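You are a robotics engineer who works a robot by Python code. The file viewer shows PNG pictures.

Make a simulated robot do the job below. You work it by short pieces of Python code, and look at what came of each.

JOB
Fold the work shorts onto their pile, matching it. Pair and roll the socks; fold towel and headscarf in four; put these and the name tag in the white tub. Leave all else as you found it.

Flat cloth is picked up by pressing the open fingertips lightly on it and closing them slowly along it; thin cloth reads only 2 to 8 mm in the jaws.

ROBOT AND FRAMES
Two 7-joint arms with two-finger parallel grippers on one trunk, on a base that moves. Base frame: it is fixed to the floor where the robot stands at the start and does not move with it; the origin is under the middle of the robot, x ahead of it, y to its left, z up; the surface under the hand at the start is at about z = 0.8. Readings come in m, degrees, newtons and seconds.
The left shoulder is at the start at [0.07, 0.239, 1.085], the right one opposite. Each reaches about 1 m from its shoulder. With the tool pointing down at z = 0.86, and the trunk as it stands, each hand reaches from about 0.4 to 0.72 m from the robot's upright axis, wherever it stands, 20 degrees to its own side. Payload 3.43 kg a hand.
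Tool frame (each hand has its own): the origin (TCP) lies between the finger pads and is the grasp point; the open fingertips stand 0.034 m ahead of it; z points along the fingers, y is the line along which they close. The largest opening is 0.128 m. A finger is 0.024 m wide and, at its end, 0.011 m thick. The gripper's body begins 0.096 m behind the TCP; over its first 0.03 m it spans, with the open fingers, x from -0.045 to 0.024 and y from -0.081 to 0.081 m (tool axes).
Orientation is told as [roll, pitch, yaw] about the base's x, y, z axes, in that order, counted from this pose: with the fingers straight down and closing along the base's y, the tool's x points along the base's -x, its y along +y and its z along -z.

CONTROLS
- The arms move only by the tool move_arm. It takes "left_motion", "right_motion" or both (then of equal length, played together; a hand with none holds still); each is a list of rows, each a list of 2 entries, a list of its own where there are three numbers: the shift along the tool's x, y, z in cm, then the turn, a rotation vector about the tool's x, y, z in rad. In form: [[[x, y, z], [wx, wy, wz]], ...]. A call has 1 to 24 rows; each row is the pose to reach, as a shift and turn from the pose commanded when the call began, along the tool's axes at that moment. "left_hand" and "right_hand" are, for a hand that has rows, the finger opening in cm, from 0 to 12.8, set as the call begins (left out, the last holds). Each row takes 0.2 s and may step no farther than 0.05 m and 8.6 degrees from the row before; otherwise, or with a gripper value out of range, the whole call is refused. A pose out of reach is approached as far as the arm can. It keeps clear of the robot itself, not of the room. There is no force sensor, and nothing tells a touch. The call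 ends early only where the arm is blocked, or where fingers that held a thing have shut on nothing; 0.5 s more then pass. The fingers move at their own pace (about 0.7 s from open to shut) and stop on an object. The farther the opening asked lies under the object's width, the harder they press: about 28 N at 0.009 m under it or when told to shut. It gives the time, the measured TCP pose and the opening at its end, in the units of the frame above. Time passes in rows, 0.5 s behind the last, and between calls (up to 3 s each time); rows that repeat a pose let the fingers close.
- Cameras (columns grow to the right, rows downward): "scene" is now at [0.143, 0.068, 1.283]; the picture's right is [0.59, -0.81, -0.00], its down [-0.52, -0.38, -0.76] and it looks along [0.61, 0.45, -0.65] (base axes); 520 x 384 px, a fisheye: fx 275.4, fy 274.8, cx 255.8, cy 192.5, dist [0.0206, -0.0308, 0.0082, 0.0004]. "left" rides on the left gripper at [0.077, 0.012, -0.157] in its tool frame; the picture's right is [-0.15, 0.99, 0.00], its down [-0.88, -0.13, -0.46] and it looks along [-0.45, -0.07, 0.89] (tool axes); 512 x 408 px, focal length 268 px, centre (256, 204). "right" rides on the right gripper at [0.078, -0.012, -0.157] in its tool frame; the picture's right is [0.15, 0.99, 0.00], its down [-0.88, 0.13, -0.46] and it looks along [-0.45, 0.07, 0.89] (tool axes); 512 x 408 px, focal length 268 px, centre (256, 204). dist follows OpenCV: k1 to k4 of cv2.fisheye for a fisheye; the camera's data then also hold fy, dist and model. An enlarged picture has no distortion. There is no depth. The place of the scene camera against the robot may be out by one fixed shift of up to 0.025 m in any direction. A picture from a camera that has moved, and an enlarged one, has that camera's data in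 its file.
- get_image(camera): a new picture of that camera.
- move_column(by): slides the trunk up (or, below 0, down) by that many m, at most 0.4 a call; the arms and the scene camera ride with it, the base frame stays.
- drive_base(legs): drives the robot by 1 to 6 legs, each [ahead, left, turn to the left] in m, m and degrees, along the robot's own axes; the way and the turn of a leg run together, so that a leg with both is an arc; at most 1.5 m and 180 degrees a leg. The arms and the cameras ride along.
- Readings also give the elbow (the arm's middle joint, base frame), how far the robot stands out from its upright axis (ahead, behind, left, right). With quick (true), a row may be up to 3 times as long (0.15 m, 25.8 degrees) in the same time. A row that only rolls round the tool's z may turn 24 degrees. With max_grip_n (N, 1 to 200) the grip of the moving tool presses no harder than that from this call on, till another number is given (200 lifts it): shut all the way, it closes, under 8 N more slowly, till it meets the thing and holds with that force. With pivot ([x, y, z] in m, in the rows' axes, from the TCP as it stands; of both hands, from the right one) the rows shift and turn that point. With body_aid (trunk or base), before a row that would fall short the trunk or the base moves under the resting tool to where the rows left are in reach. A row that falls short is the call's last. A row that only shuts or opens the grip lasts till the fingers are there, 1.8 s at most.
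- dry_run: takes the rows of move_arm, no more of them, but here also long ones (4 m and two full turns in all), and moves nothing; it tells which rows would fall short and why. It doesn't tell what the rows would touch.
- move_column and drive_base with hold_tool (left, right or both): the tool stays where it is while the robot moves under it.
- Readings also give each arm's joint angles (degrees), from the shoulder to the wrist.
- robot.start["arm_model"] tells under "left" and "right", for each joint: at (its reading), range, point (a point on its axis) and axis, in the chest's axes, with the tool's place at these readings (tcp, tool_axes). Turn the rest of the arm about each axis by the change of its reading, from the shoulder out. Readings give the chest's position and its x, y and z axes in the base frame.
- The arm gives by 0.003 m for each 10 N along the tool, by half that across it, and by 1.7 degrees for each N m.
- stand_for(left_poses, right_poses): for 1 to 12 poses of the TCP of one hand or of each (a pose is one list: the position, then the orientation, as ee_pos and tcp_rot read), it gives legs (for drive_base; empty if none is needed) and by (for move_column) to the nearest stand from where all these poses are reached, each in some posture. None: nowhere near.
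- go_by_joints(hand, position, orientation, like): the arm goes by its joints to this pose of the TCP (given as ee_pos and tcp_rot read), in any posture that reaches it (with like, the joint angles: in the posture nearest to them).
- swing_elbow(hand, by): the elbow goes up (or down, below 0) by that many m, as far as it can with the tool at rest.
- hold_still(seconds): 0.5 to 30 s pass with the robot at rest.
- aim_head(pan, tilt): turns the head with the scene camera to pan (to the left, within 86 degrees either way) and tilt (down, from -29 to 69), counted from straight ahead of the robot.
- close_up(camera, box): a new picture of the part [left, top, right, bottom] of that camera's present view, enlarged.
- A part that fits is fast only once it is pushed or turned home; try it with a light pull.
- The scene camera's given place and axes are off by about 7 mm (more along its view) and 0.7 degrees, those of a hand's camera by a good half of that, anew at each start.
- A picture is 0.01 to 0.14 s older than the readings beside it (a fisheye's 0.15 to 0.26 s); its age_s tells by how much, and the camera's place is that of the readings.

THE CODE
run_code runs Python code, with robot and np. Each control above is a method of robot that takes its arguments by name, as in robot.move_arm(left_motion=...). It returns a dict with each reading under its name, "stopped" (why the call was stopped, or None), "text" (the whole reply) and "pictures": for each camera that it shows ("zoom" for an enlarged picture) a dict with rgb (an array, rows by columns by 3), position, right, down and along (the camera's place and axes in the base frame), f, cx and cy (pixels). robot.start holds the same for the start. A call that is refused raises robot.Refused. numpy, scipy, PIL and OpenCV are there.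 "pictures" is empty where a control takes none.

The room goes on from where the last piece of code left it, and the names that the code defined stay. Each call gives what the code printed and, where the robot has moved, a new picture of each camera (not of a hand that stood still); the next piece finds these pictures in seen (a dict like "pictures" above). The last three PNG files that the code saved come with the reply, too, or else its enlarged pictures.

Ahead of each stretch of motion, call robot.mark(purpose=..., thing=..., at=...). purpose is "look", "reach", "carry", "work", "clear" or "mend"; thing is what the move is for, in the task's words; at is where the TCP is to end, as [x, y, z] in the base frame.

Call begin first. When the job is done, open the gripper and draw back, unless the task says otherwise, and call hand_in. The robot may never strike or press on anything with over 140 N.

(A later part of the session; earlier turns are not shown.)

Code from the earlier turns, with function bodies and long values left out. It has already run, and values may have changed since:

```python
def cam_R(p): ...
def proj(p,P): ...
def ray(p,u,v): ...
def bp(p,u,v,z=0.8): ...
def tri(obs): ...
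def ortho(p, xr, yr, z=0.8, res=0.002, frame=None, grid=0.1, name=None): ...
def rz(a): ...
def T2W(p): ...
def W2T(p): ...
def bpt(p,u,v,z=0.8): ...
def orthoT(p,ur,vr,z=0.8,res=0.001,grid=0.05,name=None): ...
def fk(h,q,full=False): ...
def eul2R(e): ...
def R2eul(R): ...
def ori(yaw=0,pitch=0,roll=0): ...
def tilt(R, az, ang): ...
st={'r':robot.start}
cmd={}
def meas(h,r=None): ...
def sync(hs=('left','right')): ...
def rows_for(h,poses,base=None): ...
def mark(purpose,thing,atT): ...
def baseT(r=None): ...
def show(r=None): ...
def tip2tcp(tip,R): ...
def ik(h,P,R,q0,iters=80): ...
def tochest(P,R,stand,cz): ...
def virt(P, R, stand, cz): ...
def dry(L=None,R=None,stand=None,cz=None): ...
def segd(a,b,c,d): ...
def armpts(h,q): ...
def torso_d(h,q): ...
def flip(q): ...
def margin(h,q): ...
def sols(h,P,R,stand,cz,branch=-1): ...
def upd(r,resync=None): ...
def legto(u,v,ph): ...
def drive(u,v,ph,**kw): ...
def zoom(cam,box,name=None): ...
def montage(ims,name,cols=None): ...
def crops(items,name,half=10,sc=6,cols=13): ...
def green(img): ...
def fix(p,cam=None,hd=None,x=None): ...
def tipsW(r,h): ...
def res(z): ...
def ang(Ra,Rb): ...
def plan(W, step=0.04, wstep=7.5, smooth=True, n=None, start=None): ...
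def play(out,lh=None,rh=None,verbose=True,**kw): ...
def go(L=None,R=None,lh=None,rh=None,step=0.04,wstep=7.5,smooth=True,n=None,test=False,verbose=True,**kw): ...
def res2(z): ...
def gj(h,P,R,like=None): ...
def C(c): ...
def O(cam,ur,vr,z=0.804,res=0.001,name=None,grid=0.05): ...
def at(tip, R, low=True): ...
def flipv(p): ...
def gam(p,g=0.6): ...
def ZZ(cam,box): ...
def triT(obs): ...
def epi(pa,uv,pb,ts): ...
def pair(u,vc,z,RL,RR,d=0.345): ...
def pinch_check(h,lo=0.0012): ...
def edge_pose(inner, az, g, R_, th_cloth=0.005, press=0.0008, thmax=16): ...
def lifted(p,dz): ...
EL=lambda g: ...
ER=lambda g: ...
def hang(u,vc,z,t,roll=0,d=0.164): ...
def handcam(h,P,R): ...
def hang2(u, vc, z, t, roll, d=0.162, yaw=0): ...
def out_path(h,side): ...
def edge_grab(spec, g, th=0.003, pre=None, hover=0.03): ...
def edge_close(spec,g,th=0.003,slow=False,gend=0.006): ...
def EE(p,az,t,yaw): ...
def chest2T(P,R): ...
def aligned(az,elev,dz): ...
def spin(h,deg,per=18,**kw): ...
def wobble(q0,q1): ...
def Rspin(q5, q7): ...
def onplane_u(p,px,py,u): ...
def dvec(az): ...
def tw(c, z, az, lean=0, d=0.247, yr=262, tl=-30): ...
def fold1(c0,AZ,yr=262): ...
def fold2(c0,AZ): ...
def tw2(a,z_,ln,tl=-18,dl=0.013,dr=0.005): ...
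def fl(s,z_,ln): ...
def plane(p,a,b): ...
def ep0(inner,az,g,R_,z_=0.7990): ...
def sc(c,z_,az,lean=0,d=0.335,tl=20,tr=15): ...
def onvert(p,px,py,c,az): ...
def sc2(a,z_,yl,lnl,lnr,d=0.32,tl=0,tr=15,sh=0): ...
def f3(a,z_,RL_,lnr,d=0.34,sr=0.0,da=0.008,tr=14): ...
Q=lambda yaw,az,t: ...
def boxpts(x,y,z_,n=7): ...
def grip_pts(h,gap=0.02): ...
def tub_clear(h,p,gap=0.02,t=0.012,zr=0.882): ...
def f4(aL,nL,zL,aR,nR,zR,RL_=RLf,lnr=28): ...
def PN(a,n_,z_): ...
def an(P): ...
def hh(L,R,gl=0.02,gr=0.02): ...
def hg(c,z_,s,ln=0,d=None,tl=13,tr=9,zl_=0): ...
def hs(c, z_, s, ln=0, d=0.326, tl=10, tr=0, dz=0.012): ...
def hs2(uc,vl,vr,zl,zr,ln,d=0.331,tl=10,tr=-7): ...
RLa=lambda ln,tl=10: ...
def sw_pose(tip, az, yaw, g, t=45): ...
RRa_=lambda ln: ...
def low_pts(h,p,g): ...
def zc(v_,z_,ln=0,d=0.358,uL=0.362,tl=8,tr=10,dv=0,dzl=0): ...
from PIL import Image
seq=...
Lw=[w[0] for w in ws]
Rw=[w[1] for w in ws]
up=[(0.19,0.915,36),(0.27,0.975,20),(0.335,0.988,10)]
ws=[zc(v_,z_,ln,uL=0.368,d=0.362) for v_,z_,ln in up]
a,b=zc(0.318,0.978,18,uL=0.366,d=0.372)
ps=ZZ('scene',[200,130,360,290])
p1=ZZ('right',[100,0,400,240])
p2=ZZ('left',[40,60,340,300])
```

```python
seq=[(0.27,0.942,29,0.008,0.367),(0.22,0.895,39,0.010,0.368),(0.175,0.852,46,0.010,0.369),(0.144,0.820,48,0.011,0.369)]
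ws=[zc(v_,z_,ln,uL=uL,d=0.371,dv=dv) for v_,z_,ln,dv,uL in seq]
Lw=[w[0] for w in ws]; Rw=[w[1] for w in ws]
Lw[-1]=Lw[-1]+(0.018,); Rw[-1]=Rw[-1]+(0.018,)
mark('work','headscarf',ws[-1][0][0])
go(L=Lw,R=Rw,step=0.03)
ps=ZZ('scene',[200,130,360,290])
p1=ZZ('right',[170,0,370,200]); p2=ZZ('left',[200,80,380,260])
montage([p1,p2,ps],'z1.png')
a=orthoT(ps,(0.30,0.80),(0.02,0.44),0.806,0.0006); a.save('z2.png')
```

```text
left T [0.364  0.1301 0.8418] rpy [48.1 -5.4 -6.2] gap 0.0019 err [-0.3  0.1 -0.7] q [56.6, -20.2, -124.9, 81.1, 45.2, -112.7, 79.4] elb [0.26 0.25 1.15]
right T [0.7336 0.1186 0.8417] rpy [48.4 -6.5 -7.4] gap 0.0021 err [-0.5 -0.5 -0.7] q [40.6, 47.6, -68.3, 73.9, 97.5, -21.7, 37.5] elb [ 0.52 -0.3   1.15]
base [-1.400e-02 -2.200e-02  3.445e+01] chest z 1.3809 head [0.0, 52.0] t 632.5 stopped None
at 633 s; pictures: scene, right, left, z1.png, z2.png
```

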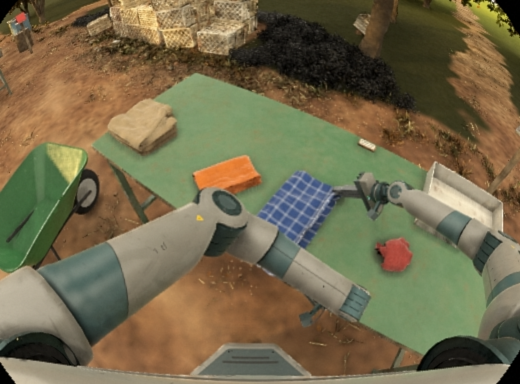

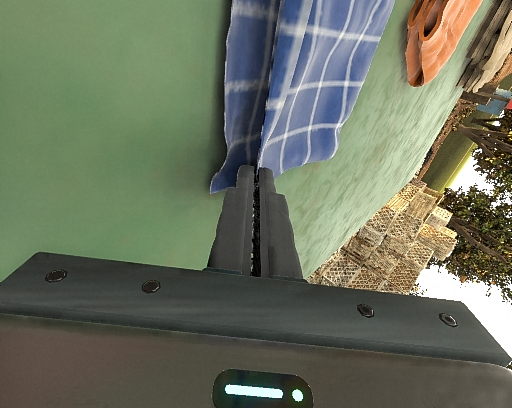

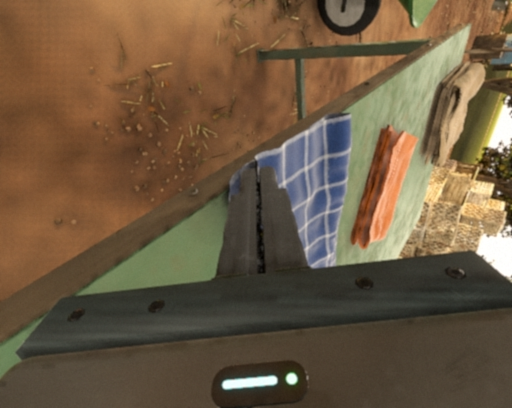

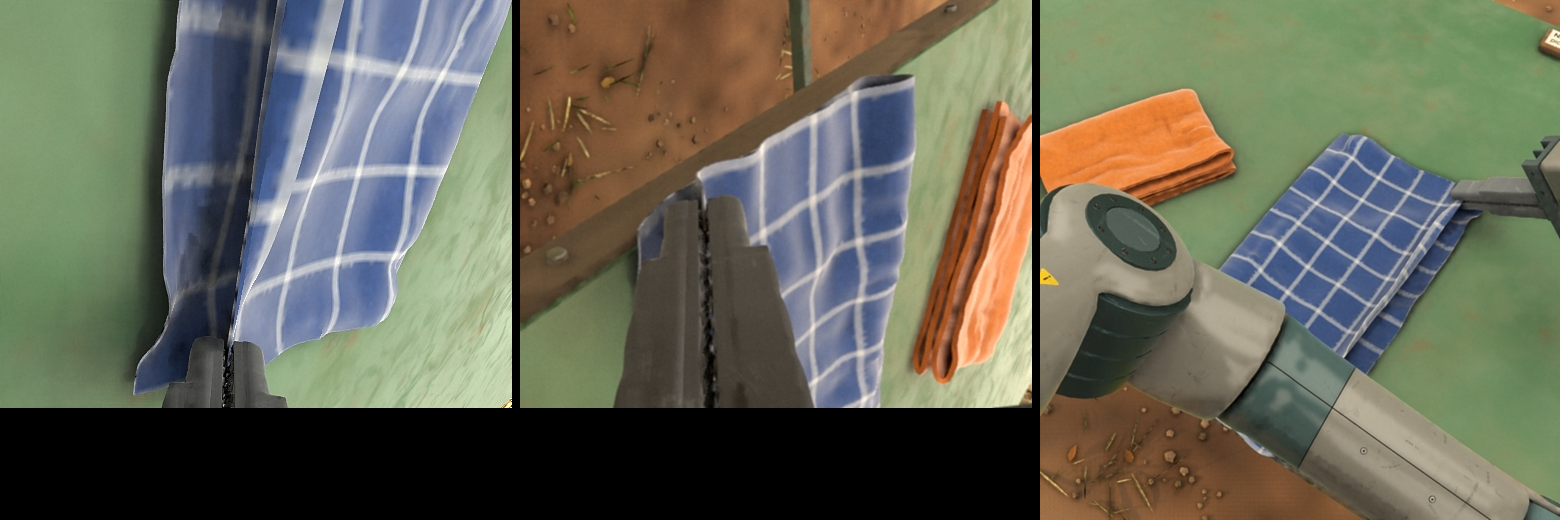

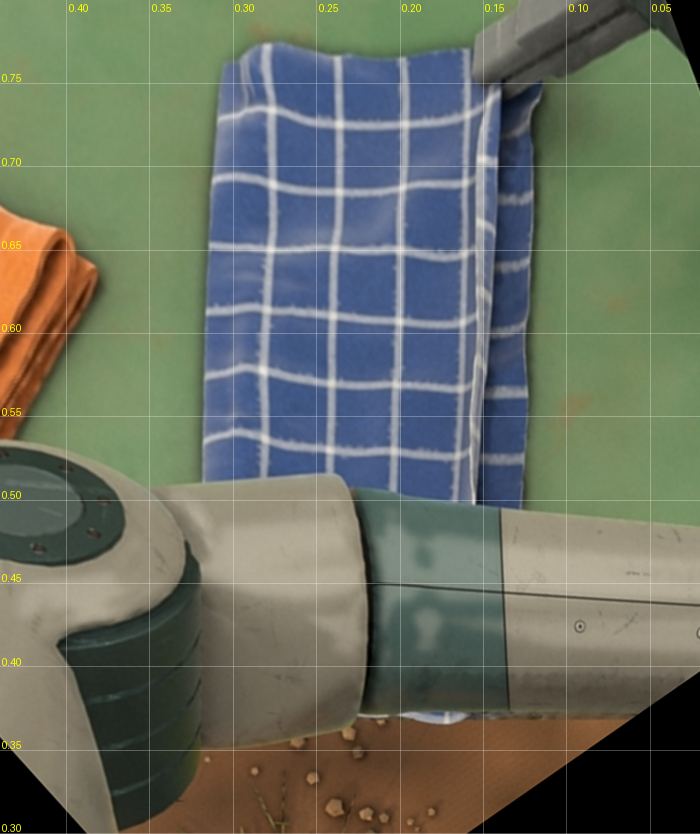

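```python
def back(p,d): return (p[0]-p[1][:,2]*d,p[1])
a0,b0=cmd['left'],cmd['right']
a1=(a0[0]+np.array([0,-0.028,0.016]),a0[1]); b1=(b0[0]+np.array([-0.004,-0.028,0.016]),b0[1])
a2=at((0.40,0.135,0.89),tilt(tilt(ori(0),0,5),90,25)); b2=at((0.71,0.105,0.89),tilt(tilt(ori(0),0,8),90,28))
a3=at((0.44,0.24,0.93),tilt(ori(0),90,0)); b3=at((0.68,0.12,0.93),tilt(tilt(ori(0),0,5),90,10))
go(L=[a1+(0.012,),a2,a3],R=[b1+(0.012,),b2,b3],test=True)
```

```text
10 rows: left hand would fall short: row 1, 2, 3 (row 1: the arm would meet the robot's body; short by 0.011 m and 0.0 degrees; another posture of the arm reaches the last pose; with body_aid the robot looks for a place from which the rows are in reach)
at 633 s; pictures: scene
```

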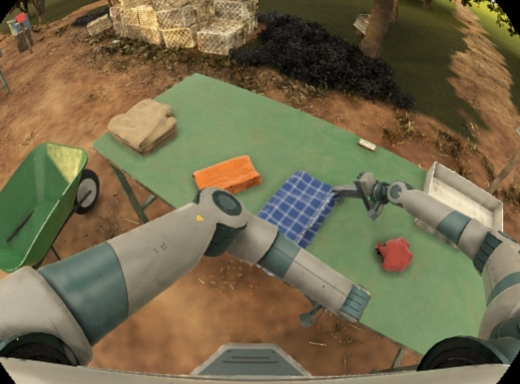

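```python
for ln1,u1 in((40,0.371),(36,0.372),(32,0.373)):
    a1=at((u1,0.130,0.832),tilt(tilt(ori(0),0,5),90,ln1))
    a2=at((0.385,0.118,0.875),tilt(tilt(ori(0),0,3),90,22))
    print(ln1); go(L=[a1+(0.012,),a2,a3],R=[b1+(0.012,),b2,b3],wstep=5,test=True)
```

```text
40
12 rows: every row is in reach
36
12 rows: every row is in reach
32
13 rows: every row is in reach
at 633 s; pictures: scene
```

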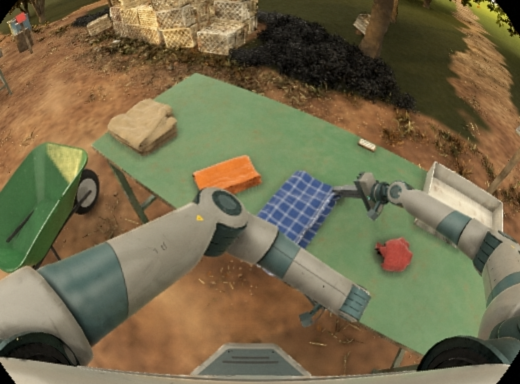

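```python
a1=at((0.371,0.130,0.832),tilt(tilt(ori(0),0,5),90,39))
a3=at((0.43,0.27,0.93),tilt(ori(0),90,0)); b3=at((0.68,0.10,0.93),tilt(tilt(ori(0),0,5),90,12))
mark('clear','headscarf',a3[0])
out=plan({'left':[a1+(0.012,),a2,a3],'right':[b1+(0.012,),b2,b3]},0.04,6)
out={h:[cmd[h]]*2+out[h] for h in out}
play(out,lh=1.3,rh=1.3)
ps=ZZ('scene',[200,130,360,290])
a=orthoT(ps,(0.30,0.80),(0.02,0.44),0.806,0.0007)
b=orthoT(C('left'),(0.30,0.80),(0.02,0.44),0.806,0.0007)
c=orthoT(C('right'),(0.30,0.80),(0.02,0.44),0.806,0.0007)
montage([a,b,c],'z1.png'); Image.fromarray(ps['rgb']).resize((900,900)).save('z2.png')
```

```text
left T [0.4295 0.2703 0.9636] rpy [ 0.2 -0.2 -0.2] gap 0.0128 err [-0.5  0.3 -0.4] q [68.6, 14.6, -89.9, 98.2, 68.3, -87.7, 49.1] elb [0.18 0.5  1.23]
right T [0.6762 0.093  0.9629] rpy [12.2 -5.  -1. ] gap 0.013 err [-0.8  0.1 -0.2] q [65.2, 50.8, -82.3, 97.8, 69.0, -67.7, 83.6] elb [ 0.57 -0.28  1.26]
base [-1.400e-02 -2.200e-02  3.445e+01] chest z 1.3806 head [0.0, 52.0] t 636.9 stopped None
at 637 s; pictures: scene, right, left, z1.png, z2.png
```

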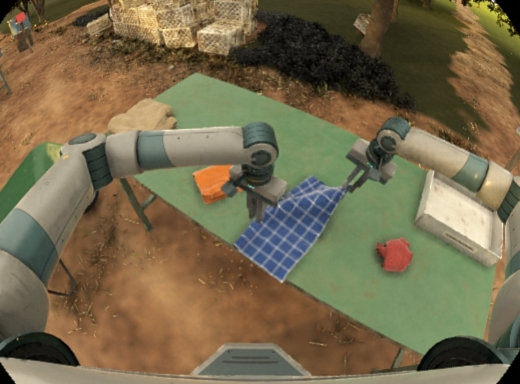

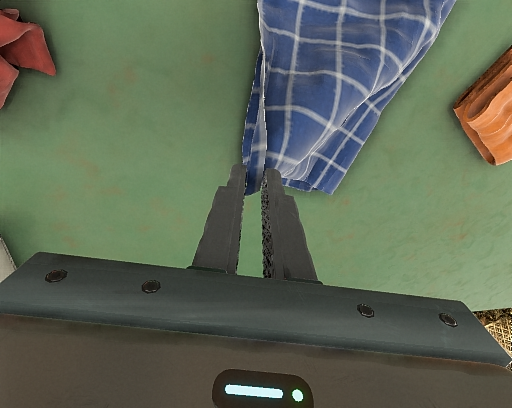

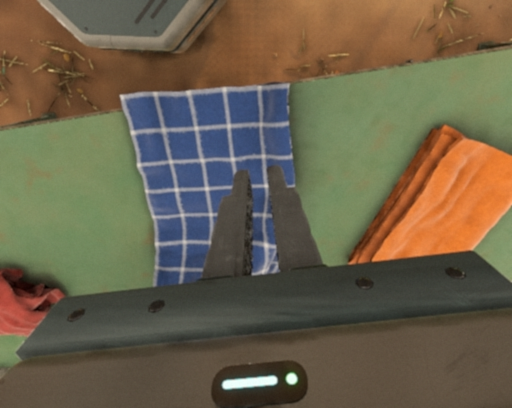

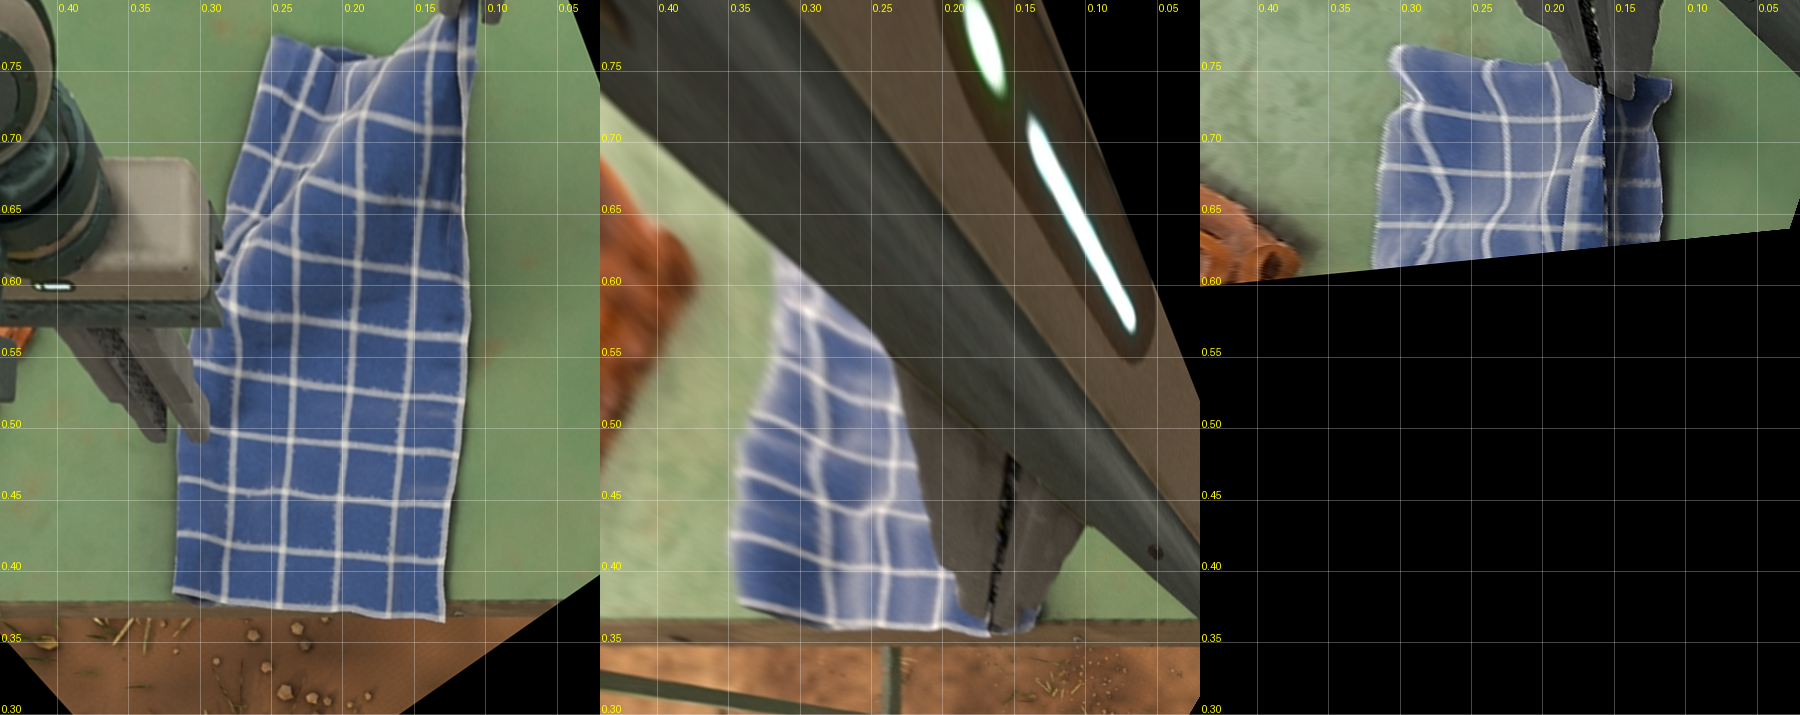

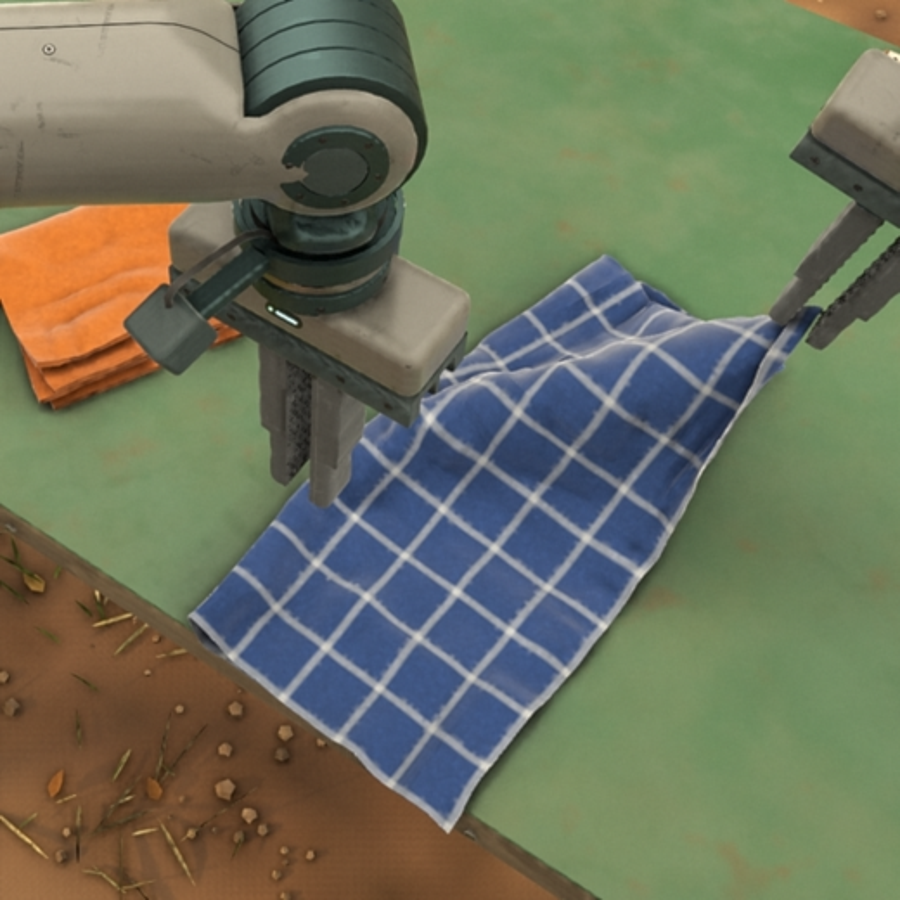

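```python
p1=ZZ('right',[205,120,315,220]); p2=ZZ('scene',[325,170,365,210]); p3=ZZ('right',[180,0,460,220])
montage([p1,p2,p3],'z1.png')
b=orthoT(C('left'),(0.30,0.60),(0.05,0.40),0.806,0.0006); b.save('z2.png')
```

```text
at 637 s; pictures: z1.png, z2.png
```

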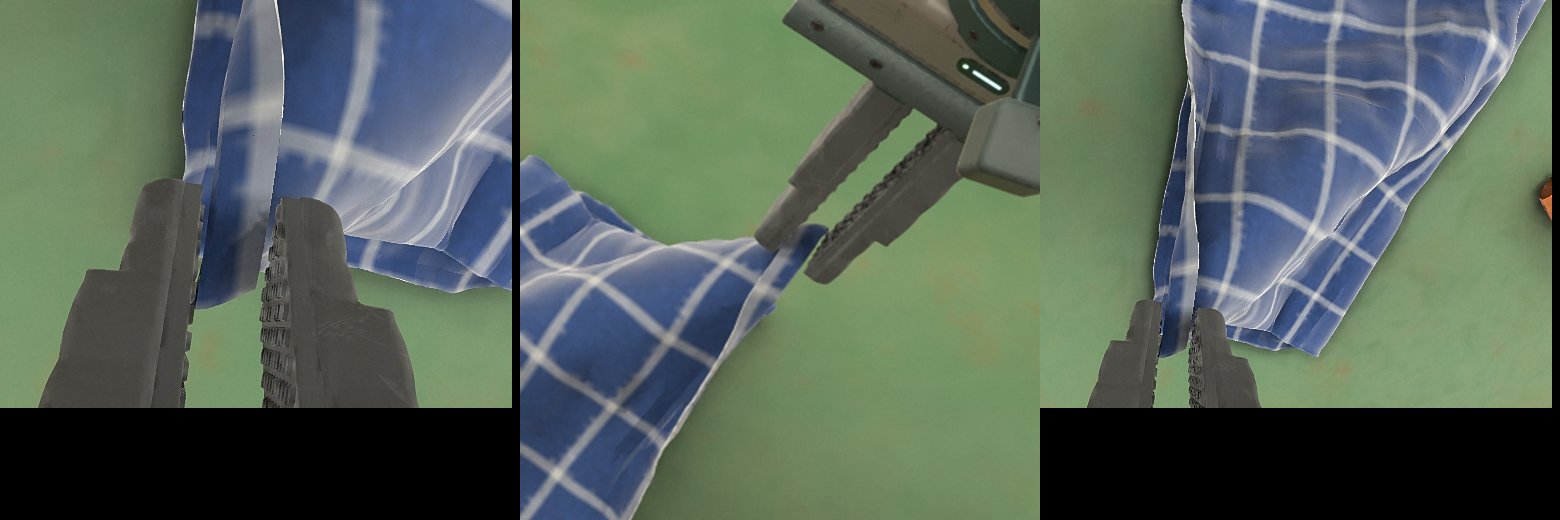

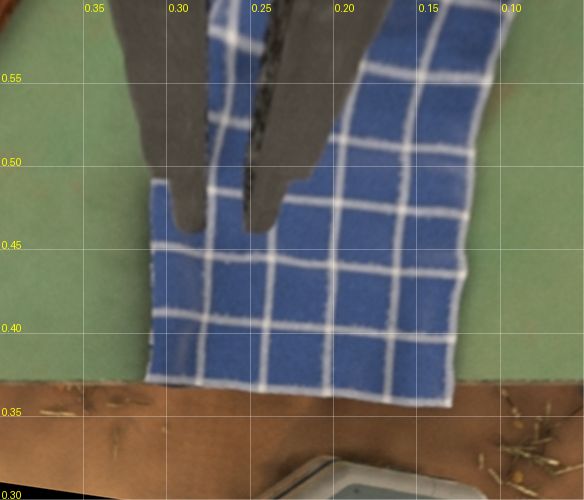

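```python
pr=ZZ('right',[200,0,460,210]); pz=ZZ('scene',[280,160,360,240])
a=orthoT(pz,(0.55,0.82),(0.05,0.35),0.805,0.0004); b=orthoT(pr,(0.55,0.82),(0.05,0.35),0.805,0.0004)
montage([a,b],'z1.png'); montage([Image.fromarray(pr['rgb']).resize((1024,816)),Image.fromarray(pz['rgb']).resize((816,816))],'z2.png')
```

```text
at 637 s; pictures: z1.png
```

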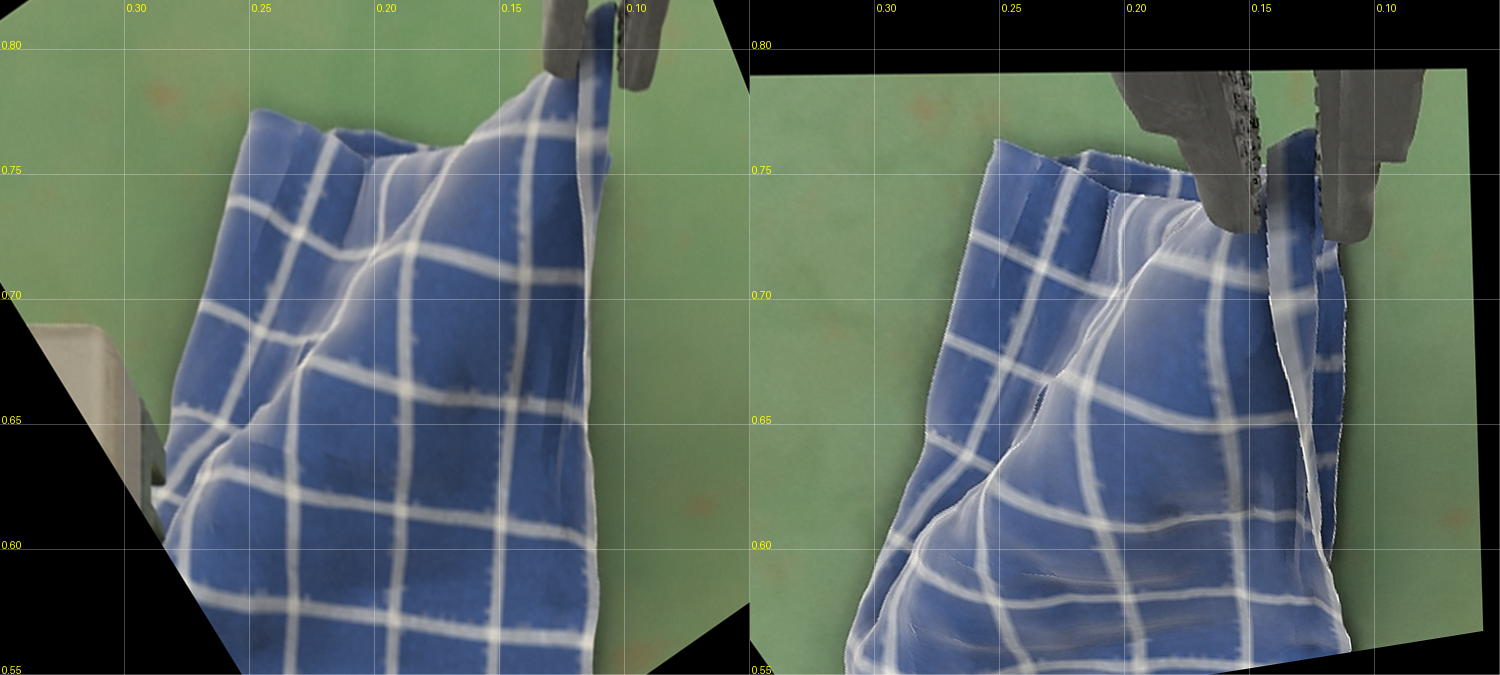

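```python
RL=tilt(ori(0),0,4)
anc=at((0.385,0.148,0.8018),RL)
pre=[at((0.395,0.17,0.86),RL),lifted(anc,0.015),anc+(0.008,)]
go(L=pre,test=True)
F1=at((0.660,0.18,0.972),tilt(tilt(ori(8),0,4),90,10)); F2=at((0.640,0.26,0.988),tilt(tilt(ori(18),0,0),90,3)); F3=at((0.628,0.315,0.965),tilt(ori(25),90,0))
N_=np.array([0.385,0.148,0.805])
for F in(F1,F2,F3):
    t_=F[0]+F[1][:,2]*0.034; print(np.linalg.norm(t_-N_).round(3),np.linalg.norm(t_-np.array([0.745,0.266,0.803])).round(3),hh(anc,F))
go(R=[F1,F2,F3],test=True)
```

```text
7 rows: every row is in reach
0.323 0.208 0.118
0.333 0.213 0.122
0.335 0.206 0.131
7 rows: every row is in reach
at 637 s; pictures: scene
```

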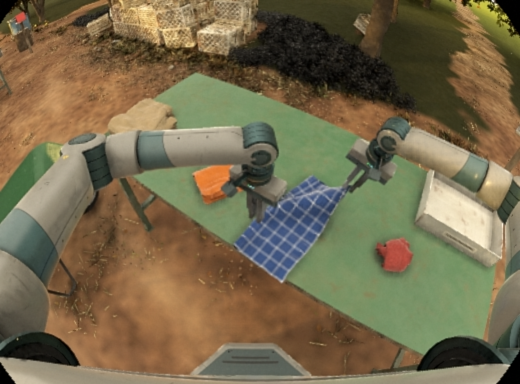

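```python
mark('mend','headscarf',anc[0])
out=plan({'left':pre},0.04,7.5); out['right']=[cmd['right']]*len(out['left'])
play(out,lh=0,rh=0,max_grip_n=30)
F2=at((0.645,0.26,0.99),tilt(tilt(ori(18),0,0),90,3)); F3=at((0.634,0.315,0.967),tilt(ori(25),90,0))
if st['r']['right_finger_gap']>0.001:
    mark('mend','headscarf',F3[0])
    go(R=[F1,F2,F3],step=0.03)
ps=ZZ('scene',[200,130,360,290]); Image.fromarray(ps['rgb']).resize((900,900)).save('z2.png')
```

```text
left T [0.382  0.1483 0.8363] rpy [ 0.  -4.  -0.2] gap 0.0 err [-0.7  0.3  0.6] q [55.6, 6.3, -99.4, 97.8, 50.2, -81.3, 62.1] elb [0.18 0.43 1.13]
right T [0.6766 0.0926 0.9622] rpy [12.2 -4.9 -1.1] gap 0.0019 err [-0.5 -0.3 -0.9] q [66.0, 50.8, -83.5, 97.6, 69.5, -67.2, 83.7] elb [ 0.57 -0.28  1.26]
base [-1.400e-02 -2.200e-02  3.445e+01] chest z 1.3793 head [0.0, 52.0] t 639.1 stopped None
left T [0.3818 0.1483 0.8363] rpy [-0.  -4.1 -0.2] gap 0.0 err [-0.8  0.3  0.6] q [55.5, 6.3, -99.4, 97.8, 50.1, -81.3, 62.2] elb [0.18 0.43 1.13]
right T [0.6338 0.3141 1.0008] rpy [ 0.2  0.1 25. ] gap 0.0019 err [-0.2 -0.9 -0.2] q [76.2, 16.0, -86.3, 64.5, 78.1, -83.9, 58.3] elb [ 0.56 -0.02  1.28]
base [-1.400e-02 -2.200e-02  3.445e+01] chest z 1.3796 head [0.0, 52.0] t 641.6 stopped None
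at 642 s; pictures: scene, right, left, z2.png
```

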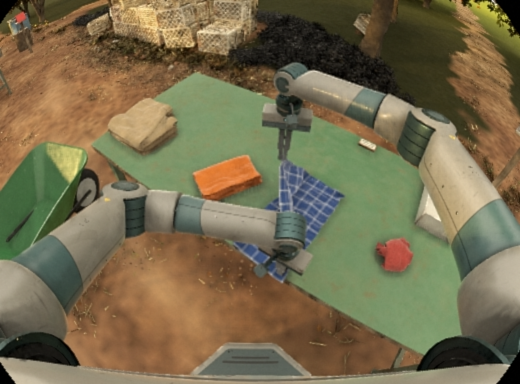

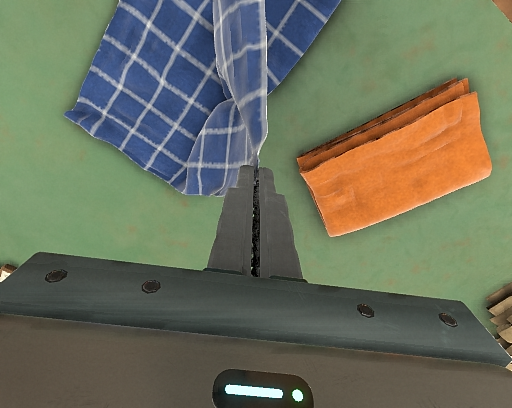

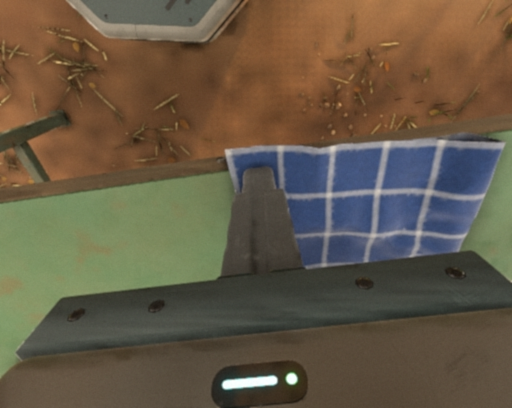

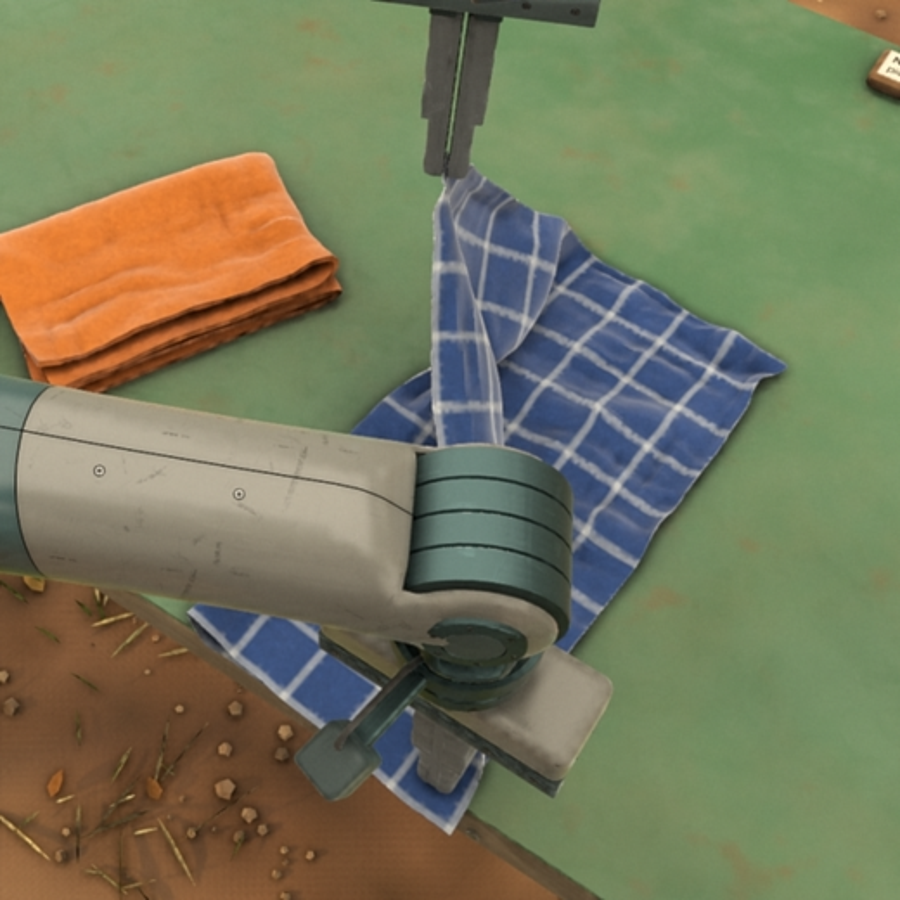

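```python
pr=ZZ('right',[50,0,350,240]); pz=ZZ('scene',[260,150,350,240])
a=orthoT(pz,(0.52,0.82),(0.08,0.40),0.805,0.00045); b=orthoT(pr,(0.52,0.82),(0.08,0.40),0.805,0.00045)
montage([a,b],'z1.png'); montage([Image.fromarray(pr['rgb']).resize((900,717)),Image.fromarray(pz['rgb']).resize((717,717))],'z3.png')
```

```text
at 642 s; pictures: z1.png, z3.png
```

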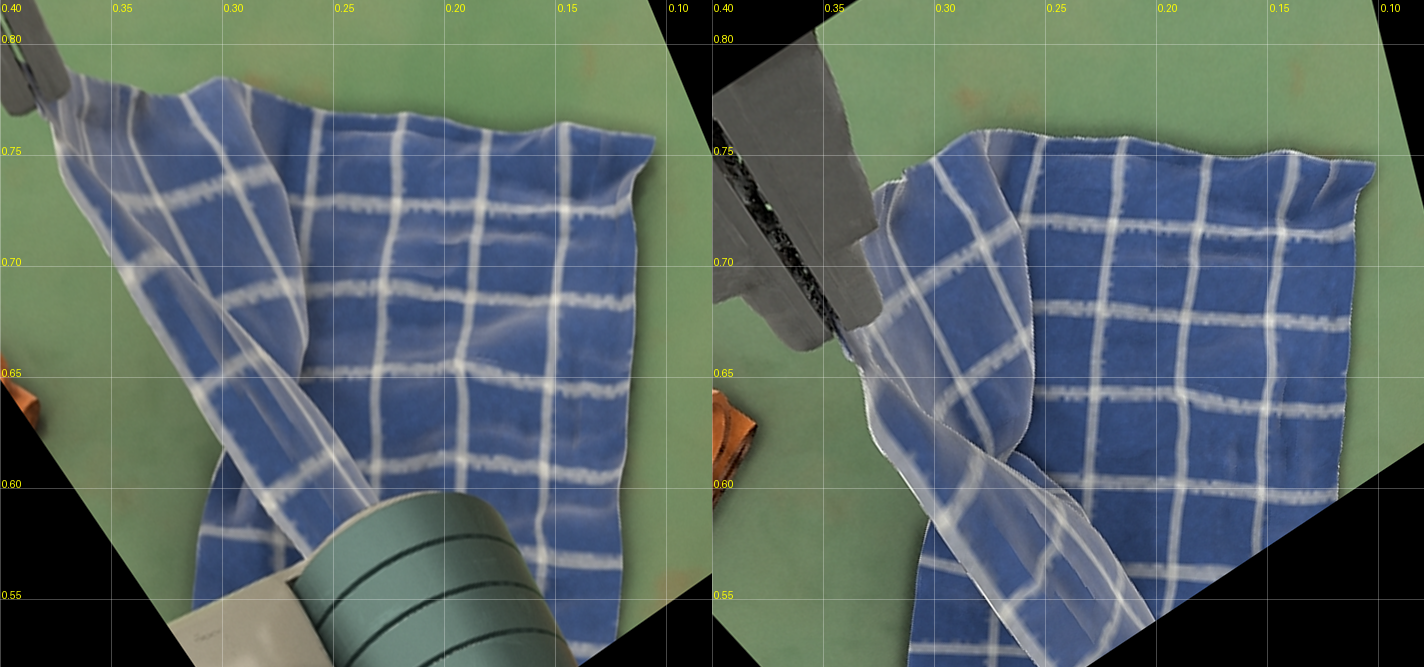

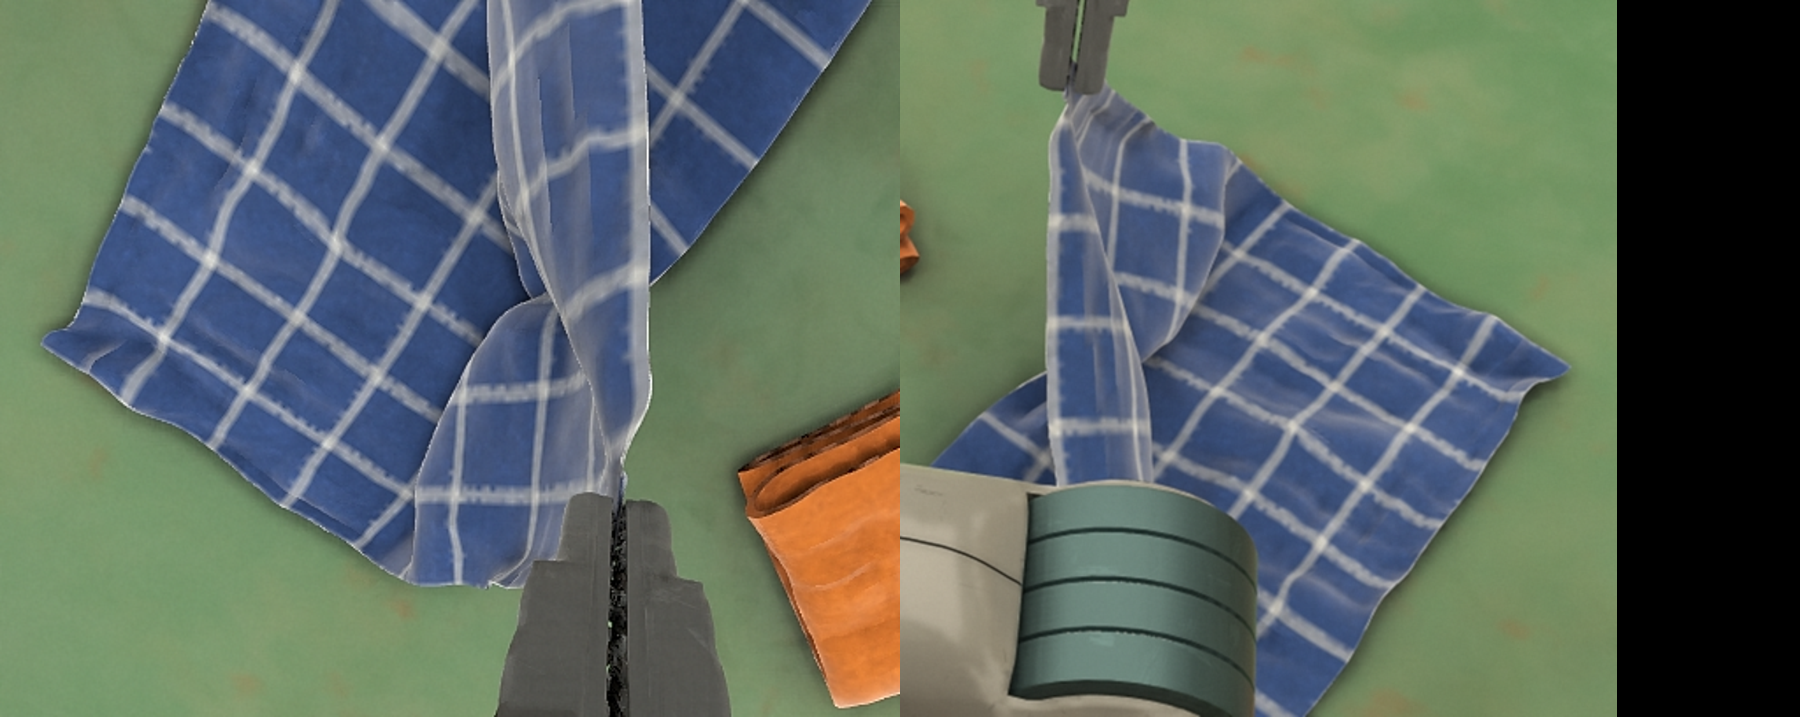

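```python
Fs=[at((0.668,0.27,0.936),tilt(tilt(ori(18),0,3),90,12)),at((0.705,0.21,0.887),tilt(tilt(ori(9),0,6),90,26)),at((0.728,0.158,0.842),tilt(tilt(ori(2),0,8),90,35)),at((0.736,0.128,0.818),tilt(tilt(ori(-2),0,8),90,38))+(0.015,)]
mark('mend','headscarf',Fs[-1][0])
go(R=Fs,step=0.028)
pr=ZZ('right',[170,0,400,200]); pz=ZZ('scene',[250,150,360,260])
a=orthoT(pz,(0.50,0.82),(0.06,0.38),0.805,0.0005)
montage([a,pr,pz],'z1.png')
```

```text
left T [0.3818 0.1483 0.8363] rpy [ 0.  -4.  -0.2] gap 0.0 err [-0.8  0.3  0.6] q [55.5, 6.4, -99.4, 97.7, 50.2, -81.2, 62.1] elb [0.18 0.43 1.13]
right T [0.7308 0.1071 0.8438] rpy [38.4 -4.9 -6.5] gap 0.0019 err [-0.4 -0.2 -0.7] q [46.3, 48.7, -73.6, 76.7, 83.0, -30.1, 56.2] elb [ 0.53 -0.3   1.18]
base [-1.400e-02 -2.200e-02  3.445e+01] chest z 1.38 head [0.0, 52.0] t 645.3 stopped None
at 645 s; pictures: scene, right, z1.png
```

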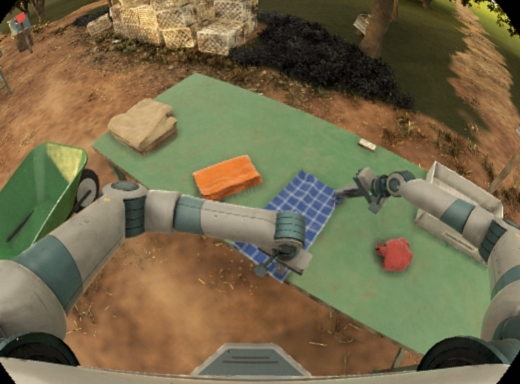

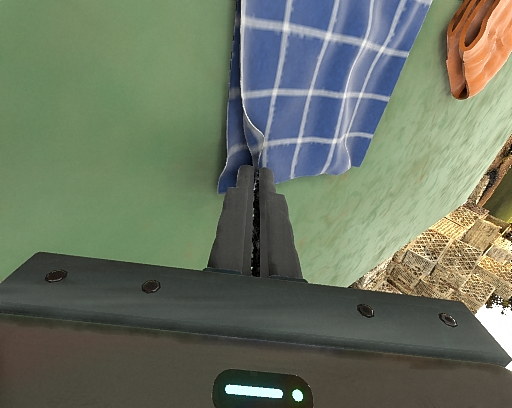

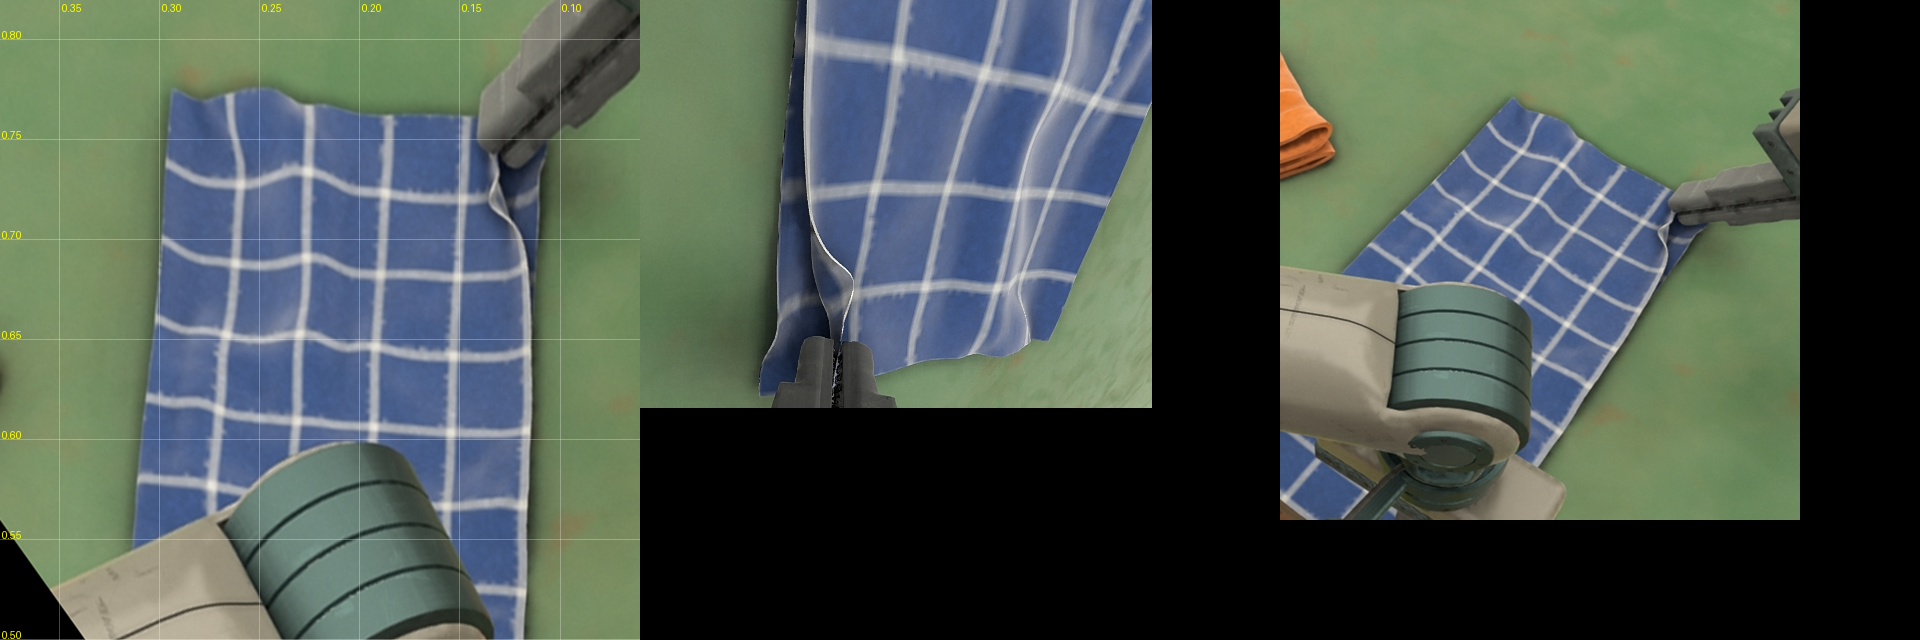

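```python
b0=cmd['right']; yv=b0[1][:,1]*np.sign(b0[1][2,1])
b1=(b0[0]+yv*0.009,b0[1]); b2=(b1[0]+np.array([0,-0.03,0.012]),b0[1]); b3=(b2[0]+np.array([-0.01,-0.012,0.04]),tilt(tilt(ori(0),0,6),90,30))
mark('clear','headscarf',b3[0])
out=plan({'right':[b1+(0.004,),b2+(0.014,),b3]},0.03,7)
play(out,rh=3.4)
pr=ZZ('right',[170,0,430,220]); pz=ZZ('scene',[250,150,360,260])
a=orthoT(pz,(0.50,0.82),(0.06,0.38),0.805,0.0005)
montage([a,pr,pz],'z1.png')
```

```text
left T [0.3819 0.1482 0.8363] rpy [ 0.  -4.  -0.2] gap 0.0 err [-0.7  0.2  0.6] q [55.5, 6.4, -99.4, 97.7, 50.2, -81.1, 62.1] elb [0.18 0.43 1.13]
right T [0.7208 0.072  0.9013] rpy [30.4 -5.2 -3.2] gap 0.0338 err [-0.7 -0.3 -0.8] q [52.6, 55.2, -76.3, 87.7, 77.0, -41.7, 65.2] elb [ 0.54 -0.33  1.22]
base [-1.400e-02 -2.200e-02  3.445e+01] chest z 1.3801 head [0.0, 52.0] t 647.0 stopped None
at 647 s; pictures: scene, right, z1.png
```

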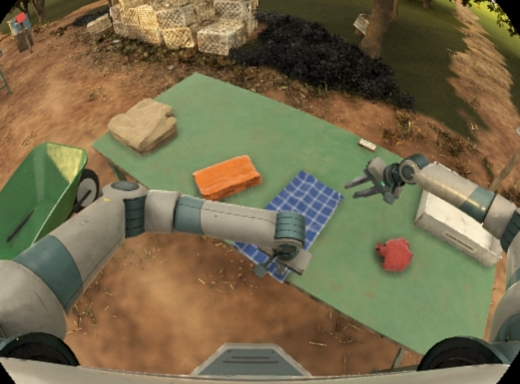

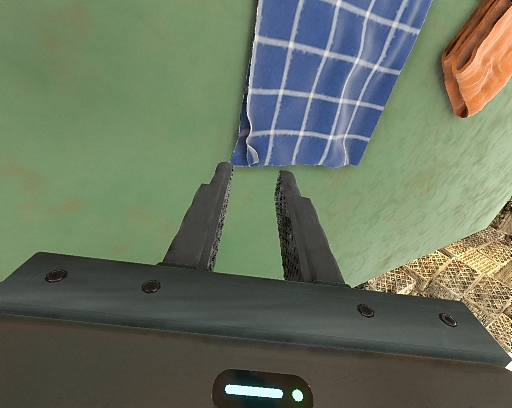

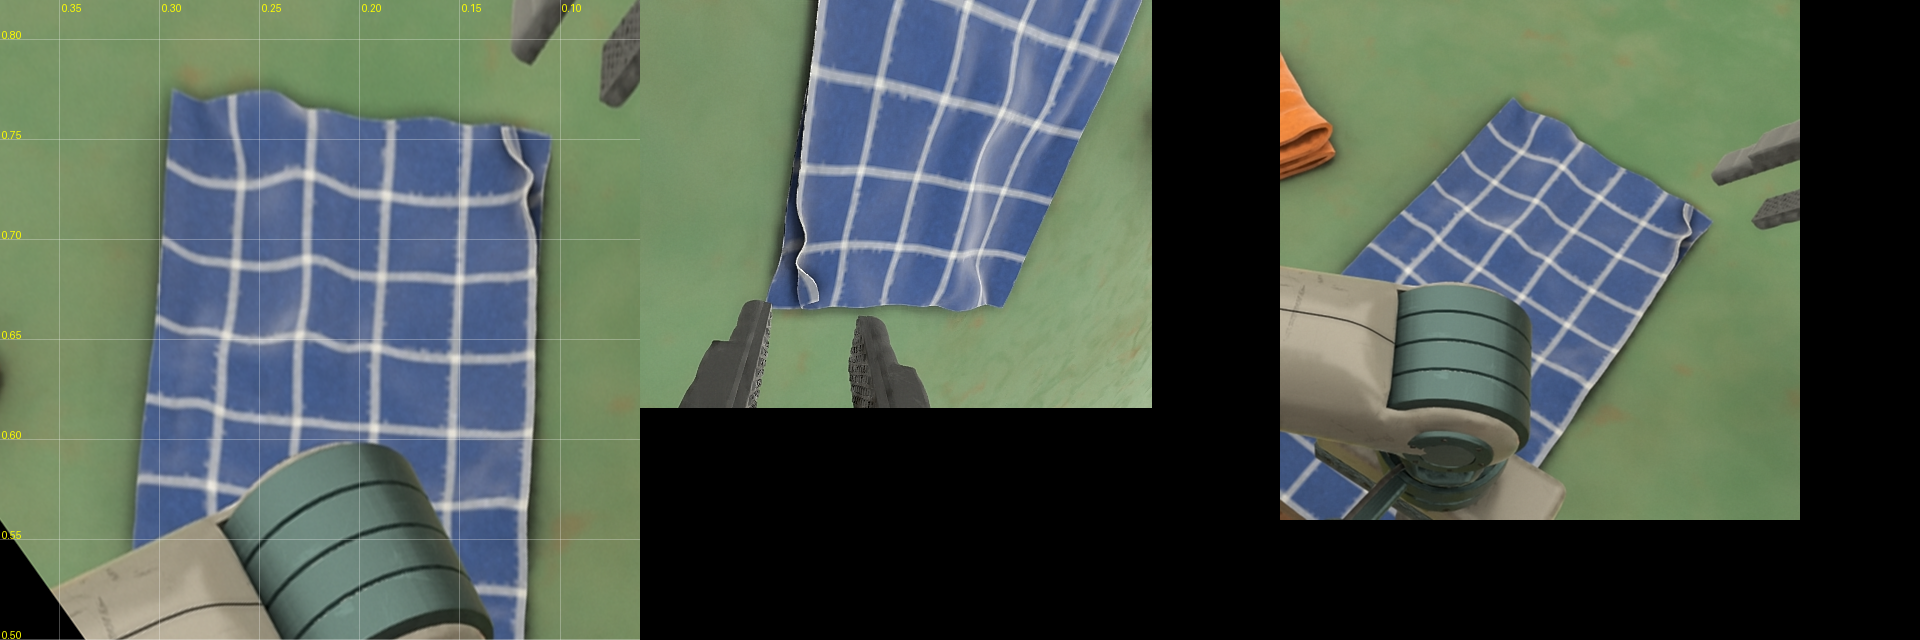

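```python
p1=ZZ('left',[210,120,350,220]); p2=ZZ('left',[370,110,512,210]); p3=ZZ('scene',[225,225,305,295])
montage([p1,p2,p3],'z1.png')
pl=ZZ('left',[200,60,512,300])
a=orthoT(pl,(0.33,0.45),(0.10,0.34),0.805,0.00025,grid=0.02); a.save('z2.png')
```

```text
at 647 s; pictures: z1.png, z2.png
```

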